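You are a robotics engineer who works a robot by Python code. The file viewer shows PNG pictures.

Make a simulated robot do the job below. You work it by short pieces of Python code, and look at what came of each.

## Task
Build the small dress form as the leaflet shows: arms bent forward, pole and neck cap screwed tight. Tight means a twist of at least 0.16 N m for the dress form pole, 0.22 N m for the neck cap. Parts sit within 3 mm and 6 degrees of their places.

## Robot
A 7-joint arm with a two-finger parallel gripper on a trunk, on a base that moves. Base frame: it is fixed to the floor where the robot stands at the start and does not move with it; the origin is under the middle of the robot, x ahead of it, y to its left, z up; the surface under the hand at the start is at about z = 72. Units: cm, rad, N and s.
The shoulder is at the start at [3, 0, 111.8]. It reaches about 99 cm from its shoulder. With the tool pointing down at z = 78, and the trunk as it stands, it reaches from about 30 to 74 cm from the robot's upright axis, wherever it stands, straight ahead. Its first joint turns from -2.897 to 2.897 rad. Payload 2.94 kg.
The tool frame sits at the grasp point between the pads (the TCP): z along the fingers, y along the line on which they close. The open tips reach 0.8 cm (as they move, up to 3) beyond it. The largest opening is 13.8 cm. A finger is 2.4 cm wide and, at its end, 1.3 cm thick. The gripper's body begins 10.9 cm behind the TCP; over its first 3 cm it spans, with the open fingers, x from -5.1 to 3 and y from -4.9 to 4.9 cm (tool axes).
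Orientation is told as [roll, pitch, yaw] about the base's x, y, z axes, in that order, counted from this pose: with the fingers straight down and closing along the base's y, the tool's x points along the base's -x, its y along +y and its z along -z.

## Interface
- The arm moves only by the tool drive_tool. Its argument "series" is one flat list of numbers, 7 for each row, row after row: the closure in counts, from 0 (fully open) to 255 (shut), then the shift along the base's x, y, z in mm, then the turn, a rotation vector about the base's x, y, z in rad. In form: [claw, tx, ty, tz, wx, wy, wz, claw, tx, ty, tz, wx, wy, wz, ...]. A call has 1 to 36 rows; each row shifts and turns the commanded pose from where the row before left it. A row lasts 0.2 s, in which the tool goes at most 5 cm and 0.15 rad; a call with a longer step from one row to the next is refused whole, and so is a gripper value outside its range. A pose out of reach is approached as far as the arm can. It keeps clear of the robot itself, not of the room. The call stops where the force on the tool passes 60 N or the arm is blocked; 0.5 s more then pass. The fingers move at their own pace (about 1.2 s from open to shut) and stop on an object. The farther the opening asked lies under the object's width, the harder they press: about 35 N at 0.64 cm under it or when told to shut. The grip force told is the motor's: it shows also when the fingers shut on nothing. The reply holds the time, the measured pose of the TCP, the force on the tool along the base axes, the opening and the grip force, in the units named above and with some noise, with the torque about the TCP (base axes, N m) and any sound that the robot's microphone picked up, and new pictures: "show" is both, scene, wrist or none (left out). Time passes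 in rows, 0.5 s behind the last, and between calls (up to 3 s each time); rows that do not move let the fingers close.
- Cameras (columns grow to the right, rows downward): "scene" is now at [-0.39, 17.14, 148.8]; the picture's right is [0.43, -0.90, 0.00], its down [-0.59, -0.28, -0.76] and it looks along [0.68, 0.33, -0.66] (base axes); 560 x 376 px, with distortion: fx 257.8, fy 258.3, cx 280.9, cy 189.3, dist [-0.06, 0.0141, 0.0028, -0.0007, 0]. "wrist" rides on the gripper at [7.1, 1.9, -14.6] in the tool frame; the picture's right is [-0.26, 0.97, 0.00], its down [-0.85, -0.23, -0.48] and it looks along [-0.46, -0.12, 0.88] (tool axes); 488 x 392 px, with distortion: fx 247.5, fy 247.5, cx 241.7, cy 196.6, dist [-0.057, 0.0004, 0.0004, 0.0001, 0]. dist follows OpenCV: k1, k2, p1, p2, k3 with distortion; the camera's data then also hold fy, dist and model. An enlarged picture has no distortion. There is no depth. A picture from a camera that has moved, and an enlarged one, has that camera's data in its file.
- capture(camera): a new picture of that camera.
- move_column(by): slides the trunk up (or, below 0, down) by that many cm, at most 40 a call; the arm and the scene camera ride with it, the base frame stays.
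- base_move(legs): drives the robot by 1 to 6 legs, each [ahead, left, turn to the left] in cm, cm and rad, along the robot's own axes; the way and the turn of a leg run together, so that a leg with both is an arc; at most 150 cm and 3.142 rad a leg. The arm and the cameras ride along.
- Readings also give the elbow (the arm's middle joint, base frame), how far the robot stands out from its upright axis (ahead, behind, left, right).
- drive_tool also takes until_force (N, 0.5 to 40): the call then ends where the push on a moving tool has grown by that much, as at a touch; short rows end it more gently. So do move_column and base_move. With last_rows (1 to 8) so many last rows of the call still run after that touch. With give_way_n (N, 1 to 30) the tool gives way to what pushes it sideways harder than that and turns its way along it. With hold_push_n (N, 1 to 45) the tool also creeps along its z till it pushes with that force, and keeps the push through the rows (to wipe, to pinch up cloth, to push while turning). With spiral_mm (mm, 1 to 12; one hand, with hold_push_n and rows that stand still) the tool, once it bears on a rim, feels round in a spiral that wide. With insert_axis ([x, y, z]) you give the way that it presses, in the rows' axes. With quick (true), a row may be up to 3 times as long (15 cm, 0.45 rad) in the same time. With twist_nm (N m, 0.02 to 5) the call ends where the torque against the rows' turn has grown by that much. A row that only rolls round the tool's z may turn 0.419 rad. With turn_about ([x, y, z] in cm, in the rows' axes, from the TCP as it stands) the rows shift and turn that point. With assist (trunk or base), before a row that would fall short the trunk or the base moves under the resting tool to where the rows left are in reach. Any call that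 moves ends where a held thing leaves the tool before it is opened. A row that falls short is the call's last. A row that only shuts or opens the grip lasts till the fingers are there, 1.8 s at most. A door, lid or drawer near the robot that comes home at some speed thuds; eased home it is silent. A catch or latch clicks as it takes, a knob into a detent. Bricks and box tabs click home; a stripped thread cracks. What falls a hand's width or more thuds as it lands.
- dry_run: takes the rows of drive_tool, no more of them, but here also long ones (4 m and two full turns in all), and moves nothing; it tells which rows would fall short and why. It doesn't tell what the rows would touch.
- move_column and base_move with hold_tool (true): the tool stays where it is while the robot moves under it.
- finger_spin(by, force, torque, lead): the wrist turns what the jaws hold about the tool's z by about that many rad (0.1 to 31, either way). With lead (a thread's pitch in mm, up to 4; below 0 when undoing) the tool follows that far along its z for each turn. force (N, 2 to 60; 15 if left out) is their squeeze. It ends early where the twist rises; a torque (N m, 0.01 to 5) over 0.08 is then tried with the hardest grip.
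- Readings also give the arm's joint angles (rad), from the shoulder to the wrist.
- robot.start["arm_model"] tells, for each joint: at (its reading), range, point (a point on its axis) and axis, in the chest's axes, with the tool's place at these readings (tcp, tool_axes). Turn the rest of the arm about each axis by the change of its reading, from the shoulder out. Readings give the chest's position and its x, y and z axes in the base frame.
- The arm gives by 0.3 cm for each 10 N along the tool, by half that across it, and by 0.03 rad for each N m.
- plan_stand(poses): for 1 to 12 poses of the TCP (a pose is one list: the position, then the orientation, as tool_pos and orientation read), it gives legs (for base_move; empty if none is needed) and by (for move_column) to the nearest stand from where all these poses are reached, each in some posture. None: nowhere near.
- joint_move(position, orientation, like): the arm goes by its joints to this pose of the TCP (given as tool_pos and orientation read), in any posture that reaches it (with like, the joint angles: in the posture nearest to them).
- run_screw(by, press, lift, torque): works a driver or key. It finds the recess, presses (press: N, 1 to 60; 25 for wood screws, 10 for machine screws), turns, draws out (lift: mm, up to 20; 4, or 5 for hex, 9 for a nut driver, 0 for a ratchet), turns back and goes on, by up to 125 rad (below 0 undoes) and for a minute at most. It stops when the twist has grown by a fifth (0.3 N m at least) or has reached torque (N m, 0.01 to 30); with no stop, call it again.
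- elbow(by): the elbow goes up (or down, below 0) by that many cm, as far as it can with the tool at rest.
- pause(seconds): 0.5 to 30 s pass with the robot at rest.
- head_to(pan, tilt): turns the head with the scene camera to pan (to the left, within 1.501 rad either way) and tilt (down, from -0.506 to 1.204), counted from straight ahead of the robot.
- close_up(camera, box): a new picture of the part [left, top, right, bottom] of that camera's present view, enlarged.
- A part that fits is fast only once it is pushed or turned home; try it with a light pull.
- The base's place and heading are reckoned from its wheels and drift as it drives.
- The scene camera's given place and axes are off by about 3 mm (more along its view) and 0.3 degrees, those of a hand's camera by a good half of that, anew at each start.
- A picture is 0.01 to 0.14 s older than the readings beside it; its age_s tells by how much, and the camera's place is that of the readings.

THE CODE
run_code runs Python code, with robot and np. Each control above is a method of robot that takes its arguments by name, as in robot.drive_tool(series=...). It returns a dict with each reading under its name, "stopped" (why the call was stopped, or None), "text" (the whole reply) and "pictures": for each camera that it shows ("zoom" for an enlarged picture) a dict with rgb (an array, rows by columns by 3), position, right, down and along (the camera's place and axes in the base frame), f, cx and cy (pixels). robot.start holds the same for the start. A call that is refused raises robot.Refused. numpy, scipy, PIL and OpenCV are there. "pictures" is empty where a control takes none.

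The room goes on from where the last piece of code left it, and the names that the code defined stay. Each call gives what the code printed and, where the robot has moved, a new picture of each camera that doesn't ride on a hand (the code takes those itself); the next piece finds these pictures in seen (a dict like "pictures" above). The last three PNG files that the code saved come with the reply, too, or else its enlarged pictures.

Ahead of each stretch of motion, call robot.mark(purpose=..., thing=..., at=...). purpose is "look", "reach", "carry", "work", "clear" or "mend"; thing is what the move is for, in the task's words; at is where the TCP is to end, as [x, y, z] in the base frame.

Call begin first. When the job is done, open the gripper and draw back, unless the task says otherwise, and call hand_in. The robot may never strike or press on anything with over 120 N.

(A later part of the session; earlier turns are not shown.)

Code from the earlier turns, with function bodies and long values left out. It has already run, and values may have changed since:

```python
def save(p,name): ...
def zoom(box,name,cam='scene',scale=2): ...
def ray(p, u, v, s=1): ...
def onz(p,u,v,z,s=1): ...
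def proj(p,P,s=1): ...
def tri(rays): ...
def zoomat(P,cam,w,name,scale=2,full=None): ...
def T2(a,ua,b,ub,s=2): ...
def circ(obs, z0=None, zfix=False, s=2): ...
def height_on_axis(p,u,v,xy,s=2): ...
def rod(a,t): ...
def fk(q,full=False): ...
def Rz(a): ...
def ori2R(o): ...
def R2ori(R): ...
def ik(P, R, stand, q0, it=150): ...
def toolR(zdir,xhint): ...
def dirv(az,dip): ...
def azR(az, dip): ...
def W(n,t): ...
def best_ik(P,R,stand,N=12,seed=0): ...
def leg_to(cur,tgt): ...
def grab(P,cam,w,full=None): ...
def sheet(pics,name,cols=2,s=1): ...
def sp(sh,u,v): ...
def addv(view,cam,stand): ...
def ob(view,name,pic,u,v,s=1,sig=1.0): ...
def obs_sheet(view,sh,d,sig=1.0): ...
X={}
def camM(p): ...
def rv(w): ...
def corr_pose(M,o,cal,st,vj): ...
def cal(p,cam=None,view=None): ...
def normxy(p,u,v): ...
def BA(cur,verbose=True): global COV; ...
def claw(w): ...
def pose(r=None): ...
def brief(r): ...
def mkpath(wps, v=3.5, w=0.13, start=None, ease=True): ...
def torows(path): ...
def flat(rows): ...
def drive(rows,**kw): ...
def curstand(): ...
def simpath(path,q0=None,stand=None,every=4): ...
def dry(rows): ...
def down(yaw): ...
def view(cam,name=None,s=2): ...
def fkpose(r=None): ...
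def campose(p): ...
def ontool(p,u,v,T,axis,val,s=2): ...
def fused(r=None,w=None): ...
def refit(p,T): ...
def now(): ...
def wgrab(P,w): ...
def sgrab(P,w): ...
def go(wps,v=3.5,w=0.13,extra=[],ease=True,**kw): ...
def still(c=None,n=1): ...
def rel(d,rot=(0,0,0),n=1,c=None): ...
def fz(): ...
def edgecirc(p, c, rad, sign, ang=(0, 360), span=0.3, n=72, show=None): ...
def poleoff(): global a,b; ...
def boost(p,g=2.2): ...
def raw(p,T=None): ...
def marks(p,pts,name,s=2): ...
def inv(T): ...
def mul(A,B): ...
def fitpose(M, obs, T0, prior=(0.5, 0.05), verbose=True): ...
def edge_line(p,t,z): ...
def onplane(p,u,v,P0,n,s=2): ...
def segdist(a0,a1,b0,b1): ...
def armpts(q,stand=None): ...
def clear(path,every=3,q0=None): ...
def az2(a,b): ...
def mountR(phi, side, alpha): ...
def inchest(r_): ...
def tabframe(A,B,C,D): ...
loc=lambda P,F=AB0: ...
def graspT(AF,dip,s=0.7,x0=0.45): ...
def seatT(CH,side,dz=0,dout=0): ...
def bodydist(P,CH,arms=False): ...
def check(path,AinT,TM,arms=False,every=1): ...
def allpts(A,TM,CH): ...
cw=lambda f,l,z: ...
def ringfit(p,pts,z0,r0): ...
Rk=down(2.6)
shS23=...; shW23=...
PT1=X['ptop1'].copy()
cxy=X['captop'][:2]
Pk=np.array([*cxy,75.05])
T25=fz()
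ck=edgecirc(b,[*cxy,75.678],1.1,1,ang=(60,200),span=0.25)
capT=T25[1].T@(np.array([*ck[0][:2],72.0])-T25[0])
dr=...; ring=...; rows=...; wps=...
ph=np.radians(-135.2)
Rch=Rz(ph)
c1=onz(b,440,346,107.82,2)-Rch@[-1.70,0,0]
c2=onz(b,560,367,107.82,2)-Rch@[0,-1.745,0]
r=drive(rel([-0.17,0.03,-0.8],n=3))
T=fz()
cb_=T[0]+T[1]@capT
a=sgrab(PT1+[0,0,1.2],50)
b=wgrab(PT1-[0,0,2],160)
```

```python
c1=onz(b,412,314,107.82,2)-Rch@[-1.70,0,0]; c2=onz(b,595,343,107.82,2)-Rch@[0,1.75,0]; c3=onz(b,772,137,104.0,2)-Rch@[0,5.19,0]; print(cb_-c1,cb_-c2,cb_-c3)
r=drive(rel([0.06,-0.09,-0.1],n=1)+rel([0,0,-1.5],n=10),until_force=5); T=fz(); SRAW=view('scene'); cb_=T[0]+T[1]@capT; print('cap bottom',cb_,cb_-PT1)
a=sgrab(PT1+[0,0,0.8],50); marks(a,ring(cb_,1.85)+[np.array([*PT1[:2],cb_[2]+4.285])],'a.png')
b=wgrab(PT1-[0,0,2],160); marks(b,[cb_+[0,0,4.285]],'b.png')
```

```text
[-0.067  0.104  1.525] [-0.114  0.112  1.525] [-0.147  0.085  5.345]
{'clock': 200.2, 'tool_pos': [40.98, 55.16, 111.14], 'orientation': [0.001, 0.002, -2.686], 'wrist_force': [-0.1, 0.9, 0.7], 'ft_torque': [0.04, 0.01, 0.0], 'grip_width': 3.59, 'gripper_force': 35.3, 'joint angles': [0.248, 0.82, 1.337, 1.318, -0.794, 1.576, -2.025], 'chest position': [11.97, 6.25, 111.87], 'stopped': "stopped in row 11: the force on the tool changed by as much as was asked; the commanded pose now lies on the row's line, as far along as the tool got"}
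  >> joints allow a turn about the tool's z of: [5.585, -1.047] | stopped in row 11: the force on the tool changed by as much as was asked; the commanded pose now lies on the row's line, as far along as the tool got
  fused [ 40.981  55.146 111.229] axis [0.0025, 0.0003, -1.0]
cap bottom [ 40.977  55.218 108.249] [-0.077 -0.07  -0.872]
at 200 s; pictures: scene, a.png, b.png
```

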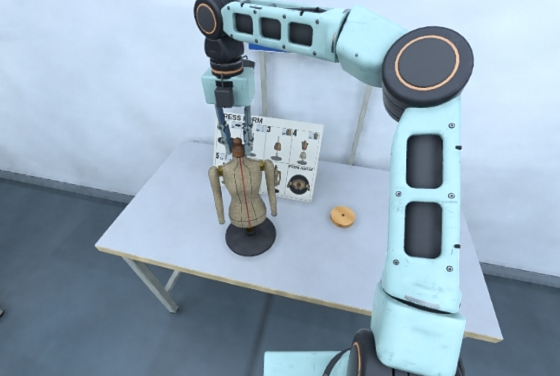

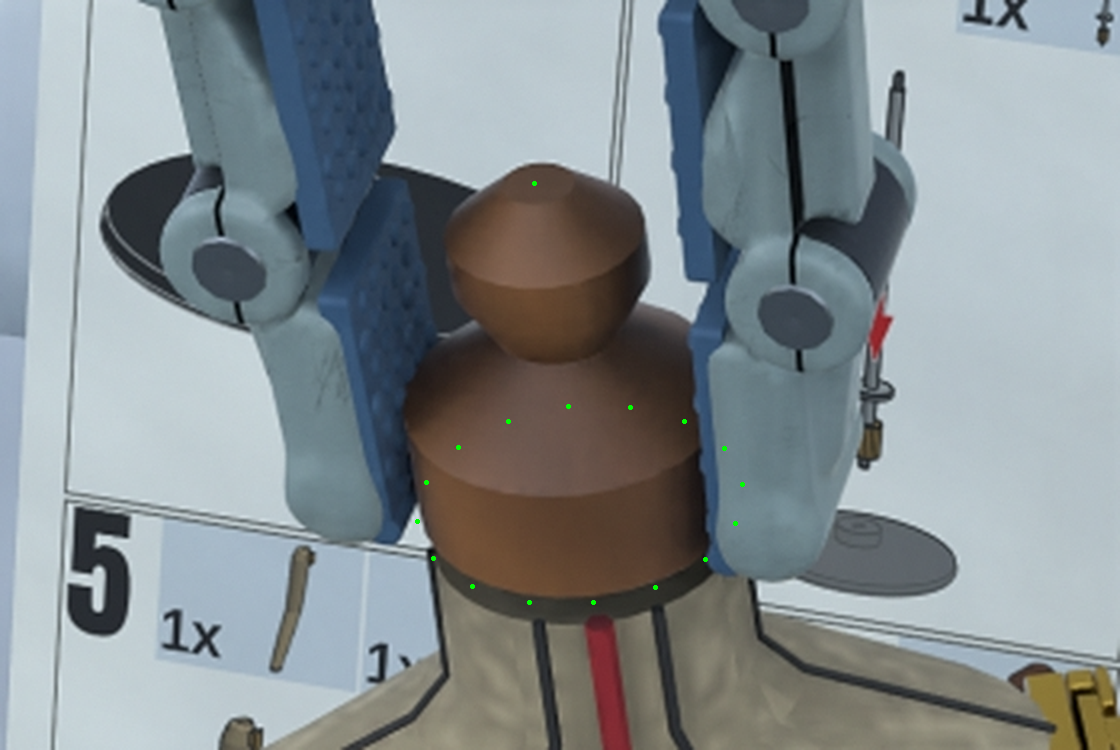

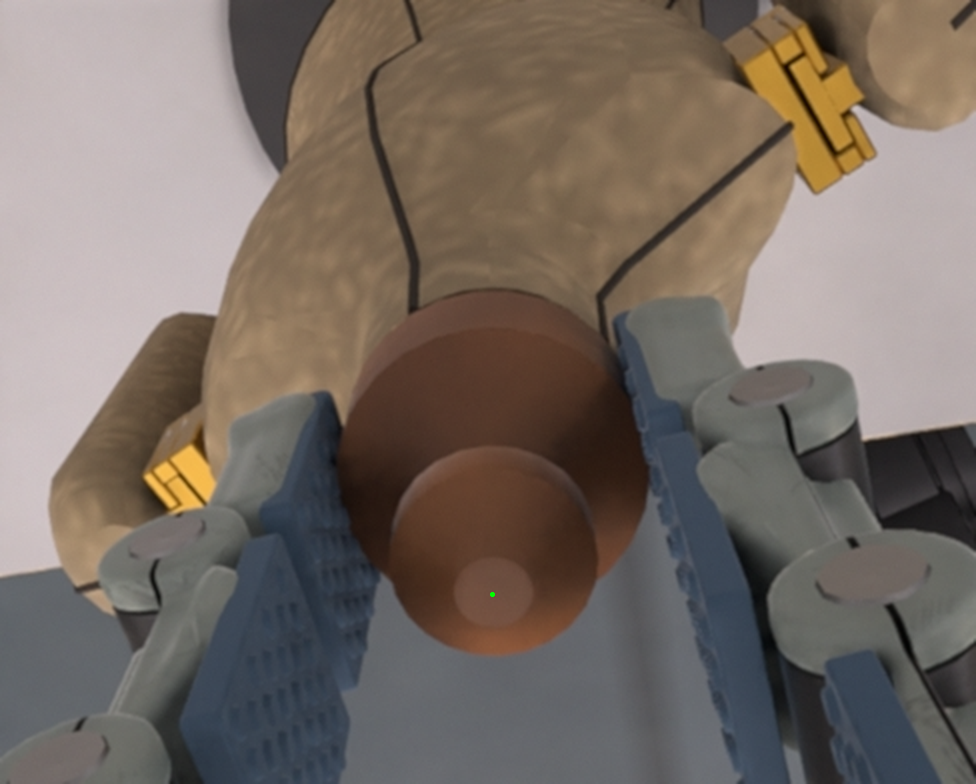

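```python
robot.mark(purpose='work',thing='neck cap',at=[41.0,55.2,110.75])
a0=a
r=drive(rel([0.02,0.04,0],[0,0,-4.8],16),hold_push_n=4,twist_nm=0.25); T=fz(); SRAW=view('scene')
a=sgrab(PT1+[0,0,0.8],50); marks(a,[np.array([*PT1[:2],z+4.285]) for z in (108.249,107.82)],'a.png')
baseRef=sgrab([41.05,55.28,76],100); sheet([boost(baseRef)],'b.png',1)
```

```text
{'clock': 203.9, 'tool_pos': [41.08, 55.2, 111.11], 'orientation': [-0.003, 0.004, -1.205], 'wrist_force': [0.2, -0.9, 3.6], 'ft_torque': [0.07, -0.13, 0.05], 'grip_width': 3.59, 'gripper_force': 35.1, 'joint angles': [-0.297, 0.478, 0.248, 1.316, -0.113, 1.36, 2.339], 'chest position': [11.97, 6.21, 111.88], 'stopped': None}
  >> joints allow a turn about the tool's z of: [0.698, -5.934]
  fused [ 41.048  55.176 111.148] axis [-0.002, 0.0033, -1.0]
at 204 s; pictures: scene, a.png, b.png
```

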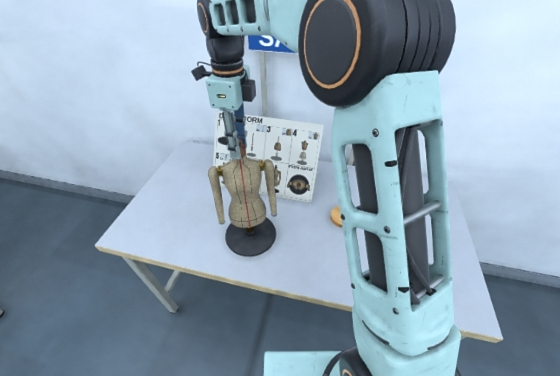

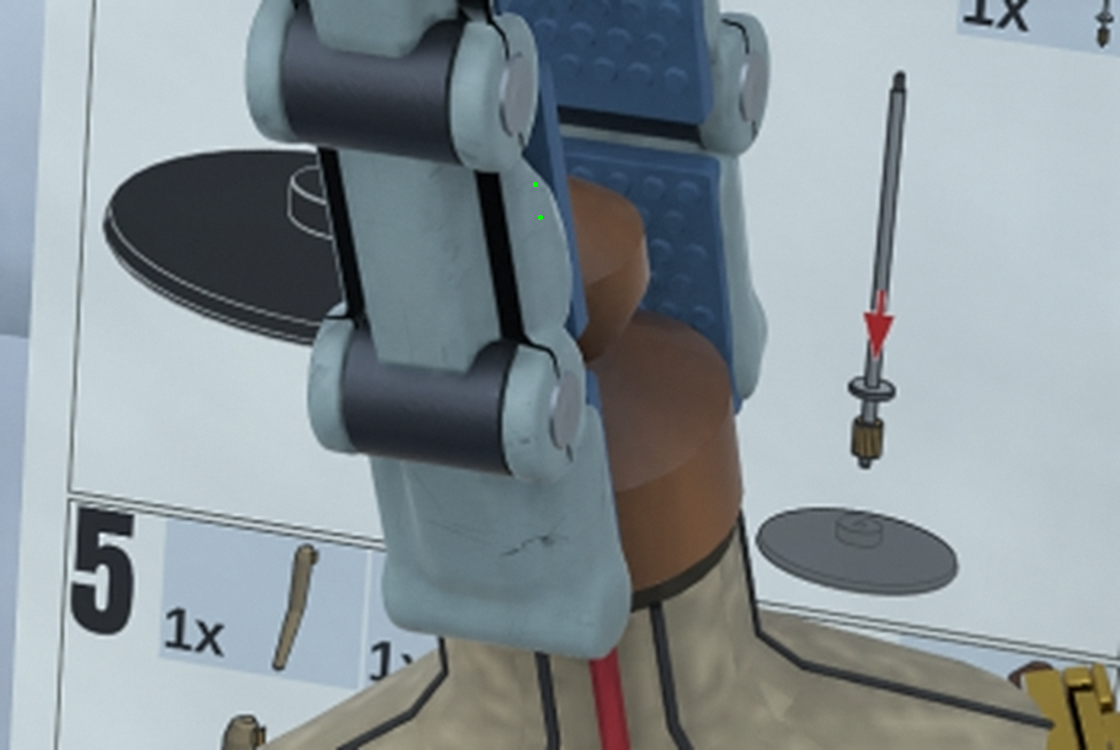

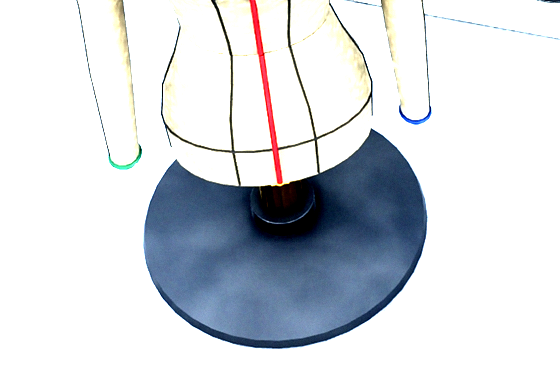

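```python
r=brief(robot.finger_spin(by=26,force=15,torque=0.30,lead=1.25)); T=fz(); SRAW=view('scene')
a=sgrab(PT1+[0,0,0.8],50); marks(a,[np.array([*PT1[:2],z+4.285]) for z in (108.249,107.82)],'a.png')
baseRef2=sgrab([41.05,55.28,76],100); sheet([boost(baseRef),boost(baseRef2)],'b.png',2); view('wrist','w.png')
```

```text
{'clock': 260.6, 'tool_pos': [40.96, 55.2, 110.73], 'orientation': [0.005, 0.0, 1.247], 'wrist_force': [-0.4, 0.4, -0.8], 'ft_torque': [-0.02, -0.03, -0.01], 'grip_width': 5.4, 'gripper_force': 0.0, 'joint angles': [-0.283, 0.482, 0.267, 1.323, -0.119, 1.353, -0.108], 'chest position': [11.97, 6.24, 111.88], 'stopped': 'the twist at the wrist rose to the torque asked for'}
  >> mean force: [-0.07, -0.04, -0.03] | fingers rolled: 20.525 | strokes: 10 | stopped: the twist at the wrist rose to the torque asked for
  fused [ 41.035  55.22  110.766] axis [-0.0059, 0.0031, -1.0]
at 261 s; pictures: scene, a.png, b.png, w.png
```

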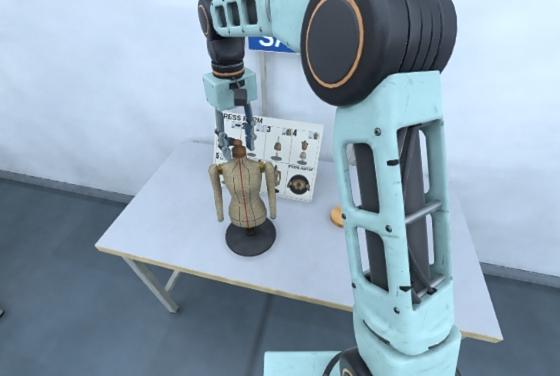

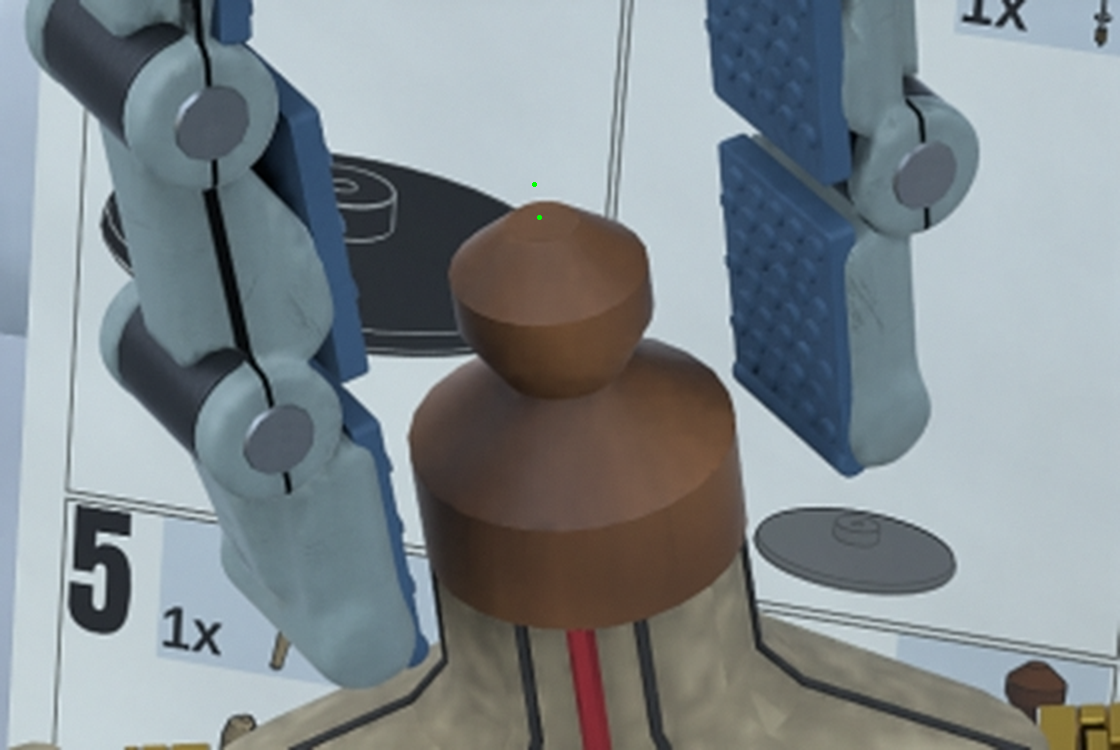

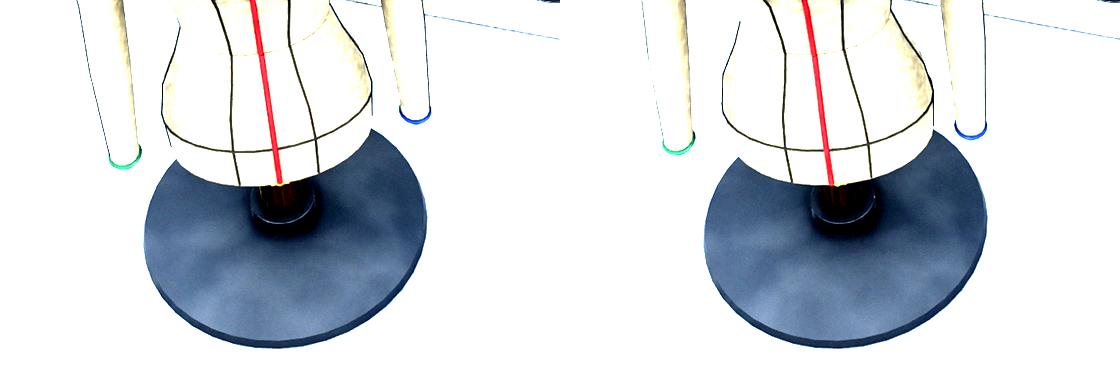

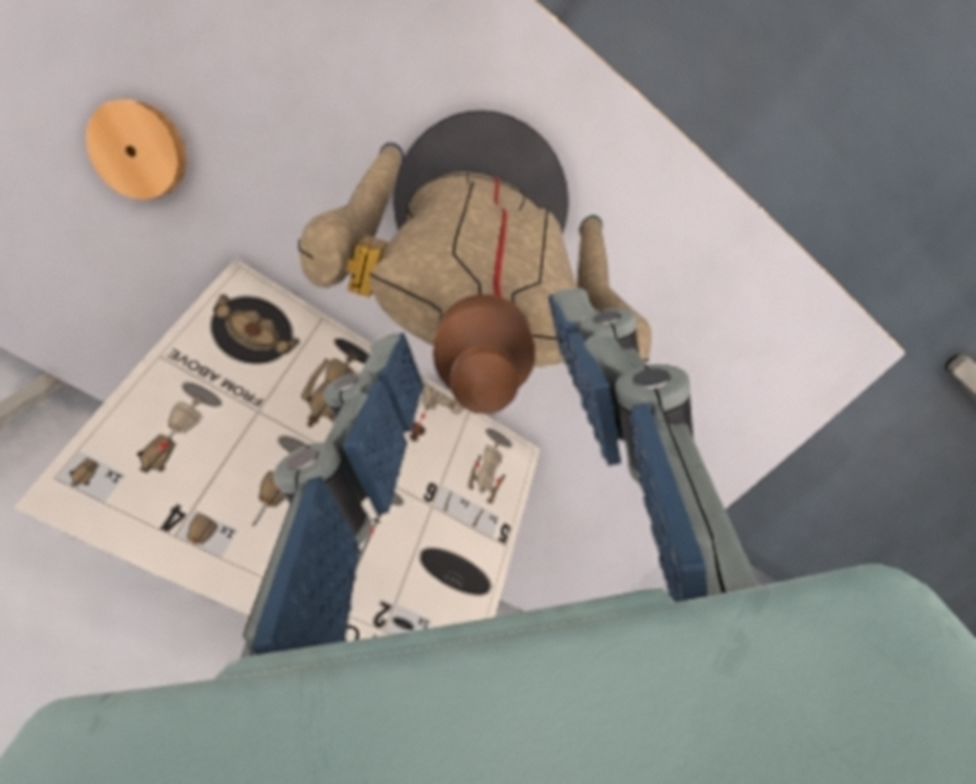

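```python
T=now(); Pe=np.array([46,33,117.])
robot.mark(purpose='clear',thing='neck cap',at=[float(x) for x in Pe])
r=go([(T[0]+[0,0,6.5],T[1],claw(8)),(T[0]+[1,-6,8],down(1.1),claw(11)),(Pe,down(0.9),0)],v=4.0)
SRAW=view('scene'); sheet([sgrab([41.05,55.28,94],200)],'a.png',1,2); sheet([sgrab([41.05,55.28,105],84)],'b.png',1,2); sheet([wgrab([41.05,55.28,96],250)],'c.png',1,2)
print(r['text'])
```

```text
{'clock': 263.1, 'tool_pos': [46.06, 32.97, 116.95], 'orientation': [-0.003, -0.003, 0.898], 'wrist_force': [-0.2, -0.5, 0.8], 'ft_torque': [0.02, 0.0, 0.0], 'grip_width': 13.81, 'gripper_force': 0.0, 'joint angles': [0.005, 0.051, 0.087, 1.716, -0.007, 1.372, -0.223], 'chest position': [11.96, 6.24, 111.88], 'stopped': None}
  >> joints allow a turn about the tool's z of: [3.142, -2.793]
  fused [ 45.987  32.949 117.   ] [-0.0031, -0.0034, 0.8993]
clock: 263.1
tool_pos: [46.06, 32.97, 116.95]
orientation: [-0.003, -0.003, 0.898]
wrist_force: [-0.2, -0.5, 0.8]
ft_torque: [0.02, 0.0, 0.0]
grip_width: 13.81
gripper_force: 0.0
joint angles: [0.005, 0.051, 0.087, 1.716, -0.007, 1.372, -0.223]
elbow: [18.53, 11.02, 147.48]
joints allow a turn about the tool's z of: [3.142, -2.793]
trunk travel left (down, up): [-33.9, 11.5]
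robot x, y, heading: [12.13, 6.21, 0.597]
stands out: [48.5, 28.3, 28.3, 28.3]
chest position: [11.96, 6.24, 111.88]
chest axes: [[0.8292, 0.559, 0.0002], [-0.559, 0.8292, -0.0001], [-0.0002, 0.0, 1.0]]
head pan, tilt: [0.0, 0.798]
at 263 s; pictures: scene, a.png, b.png, c.png
```

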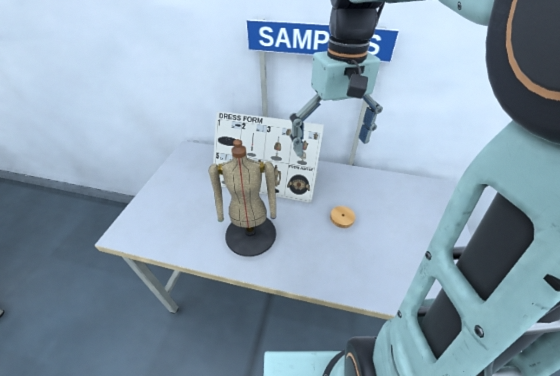

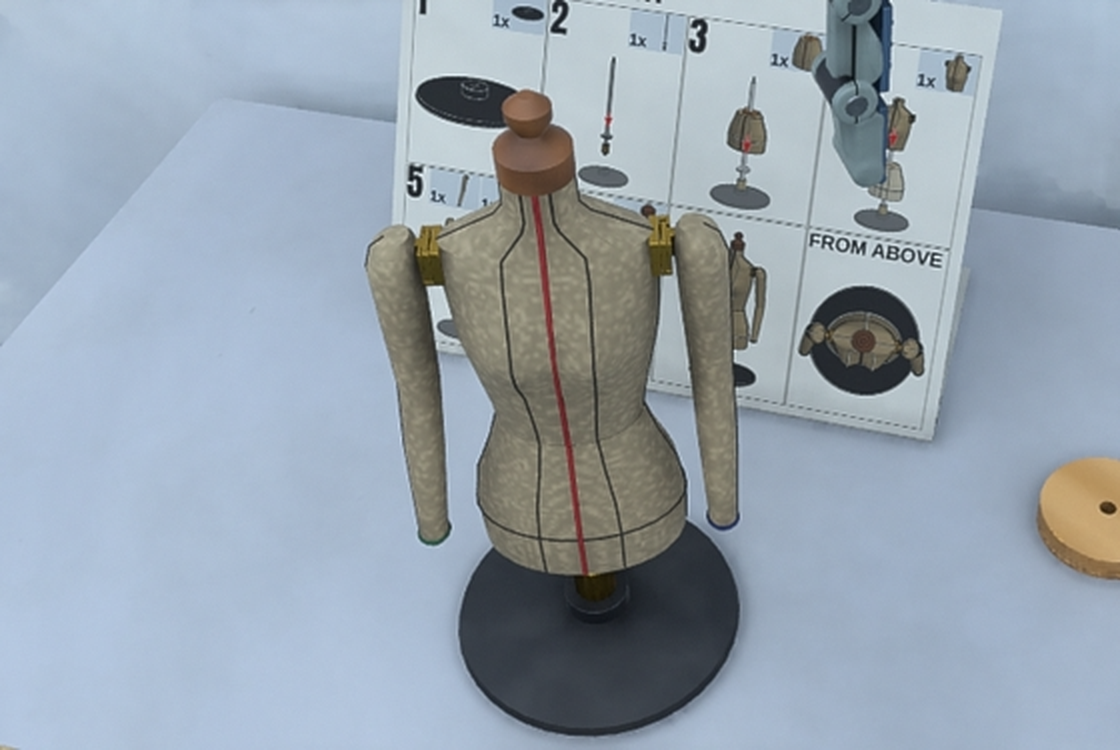

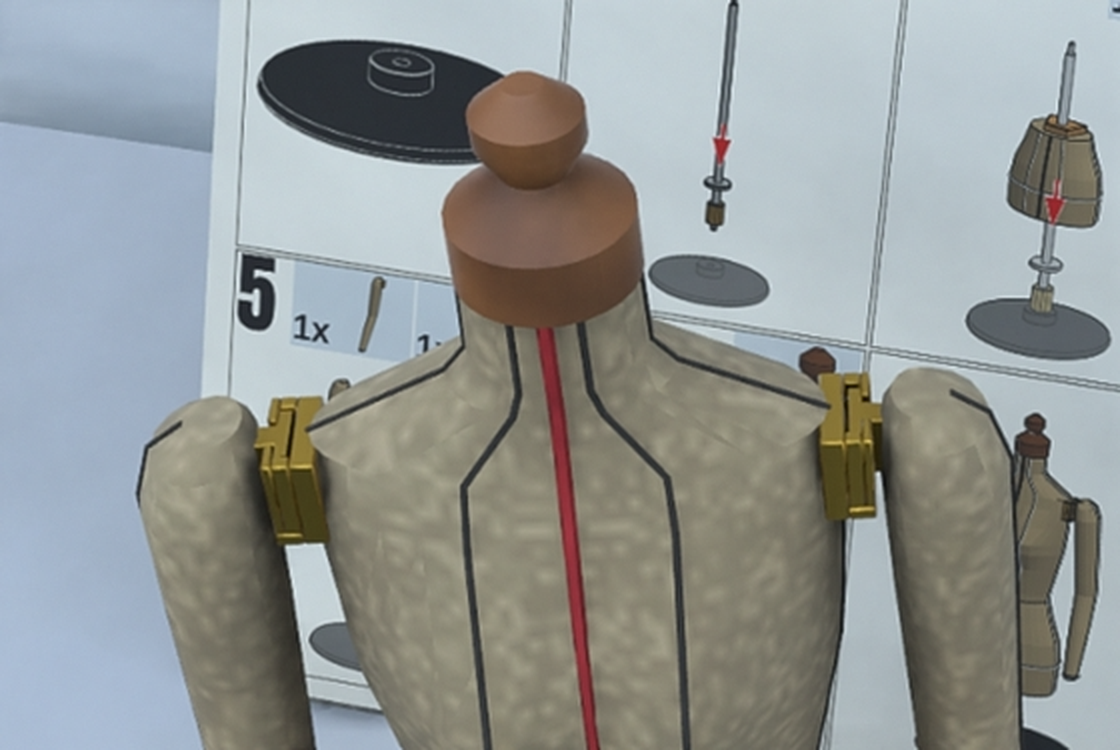

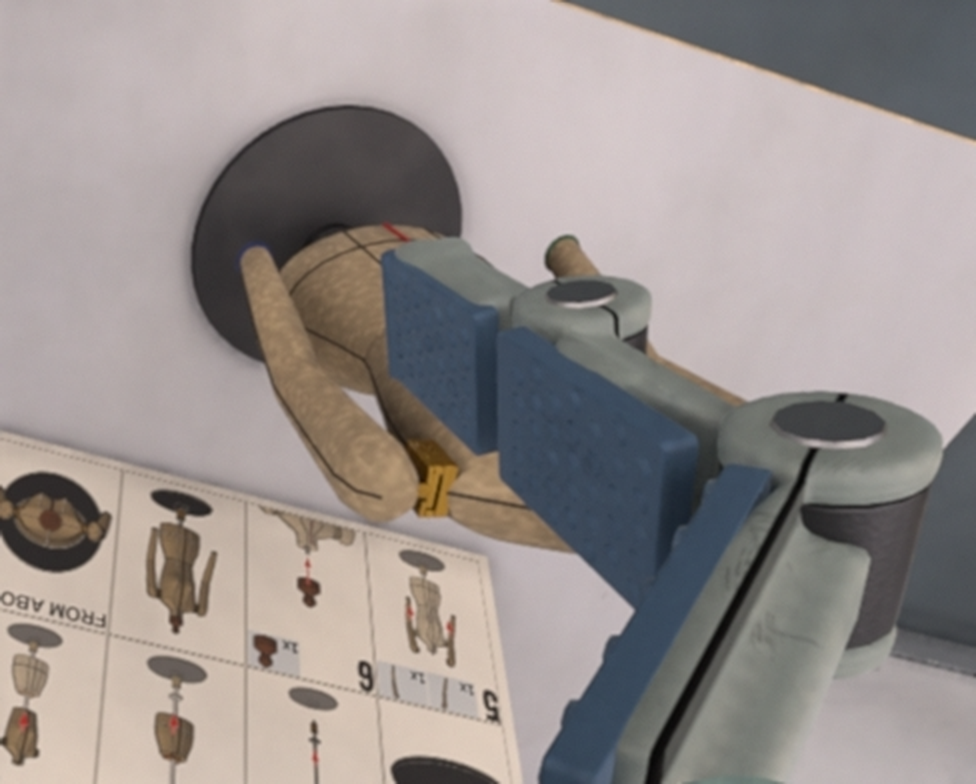

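Request:
hand_in()

```text
Handed in.
```

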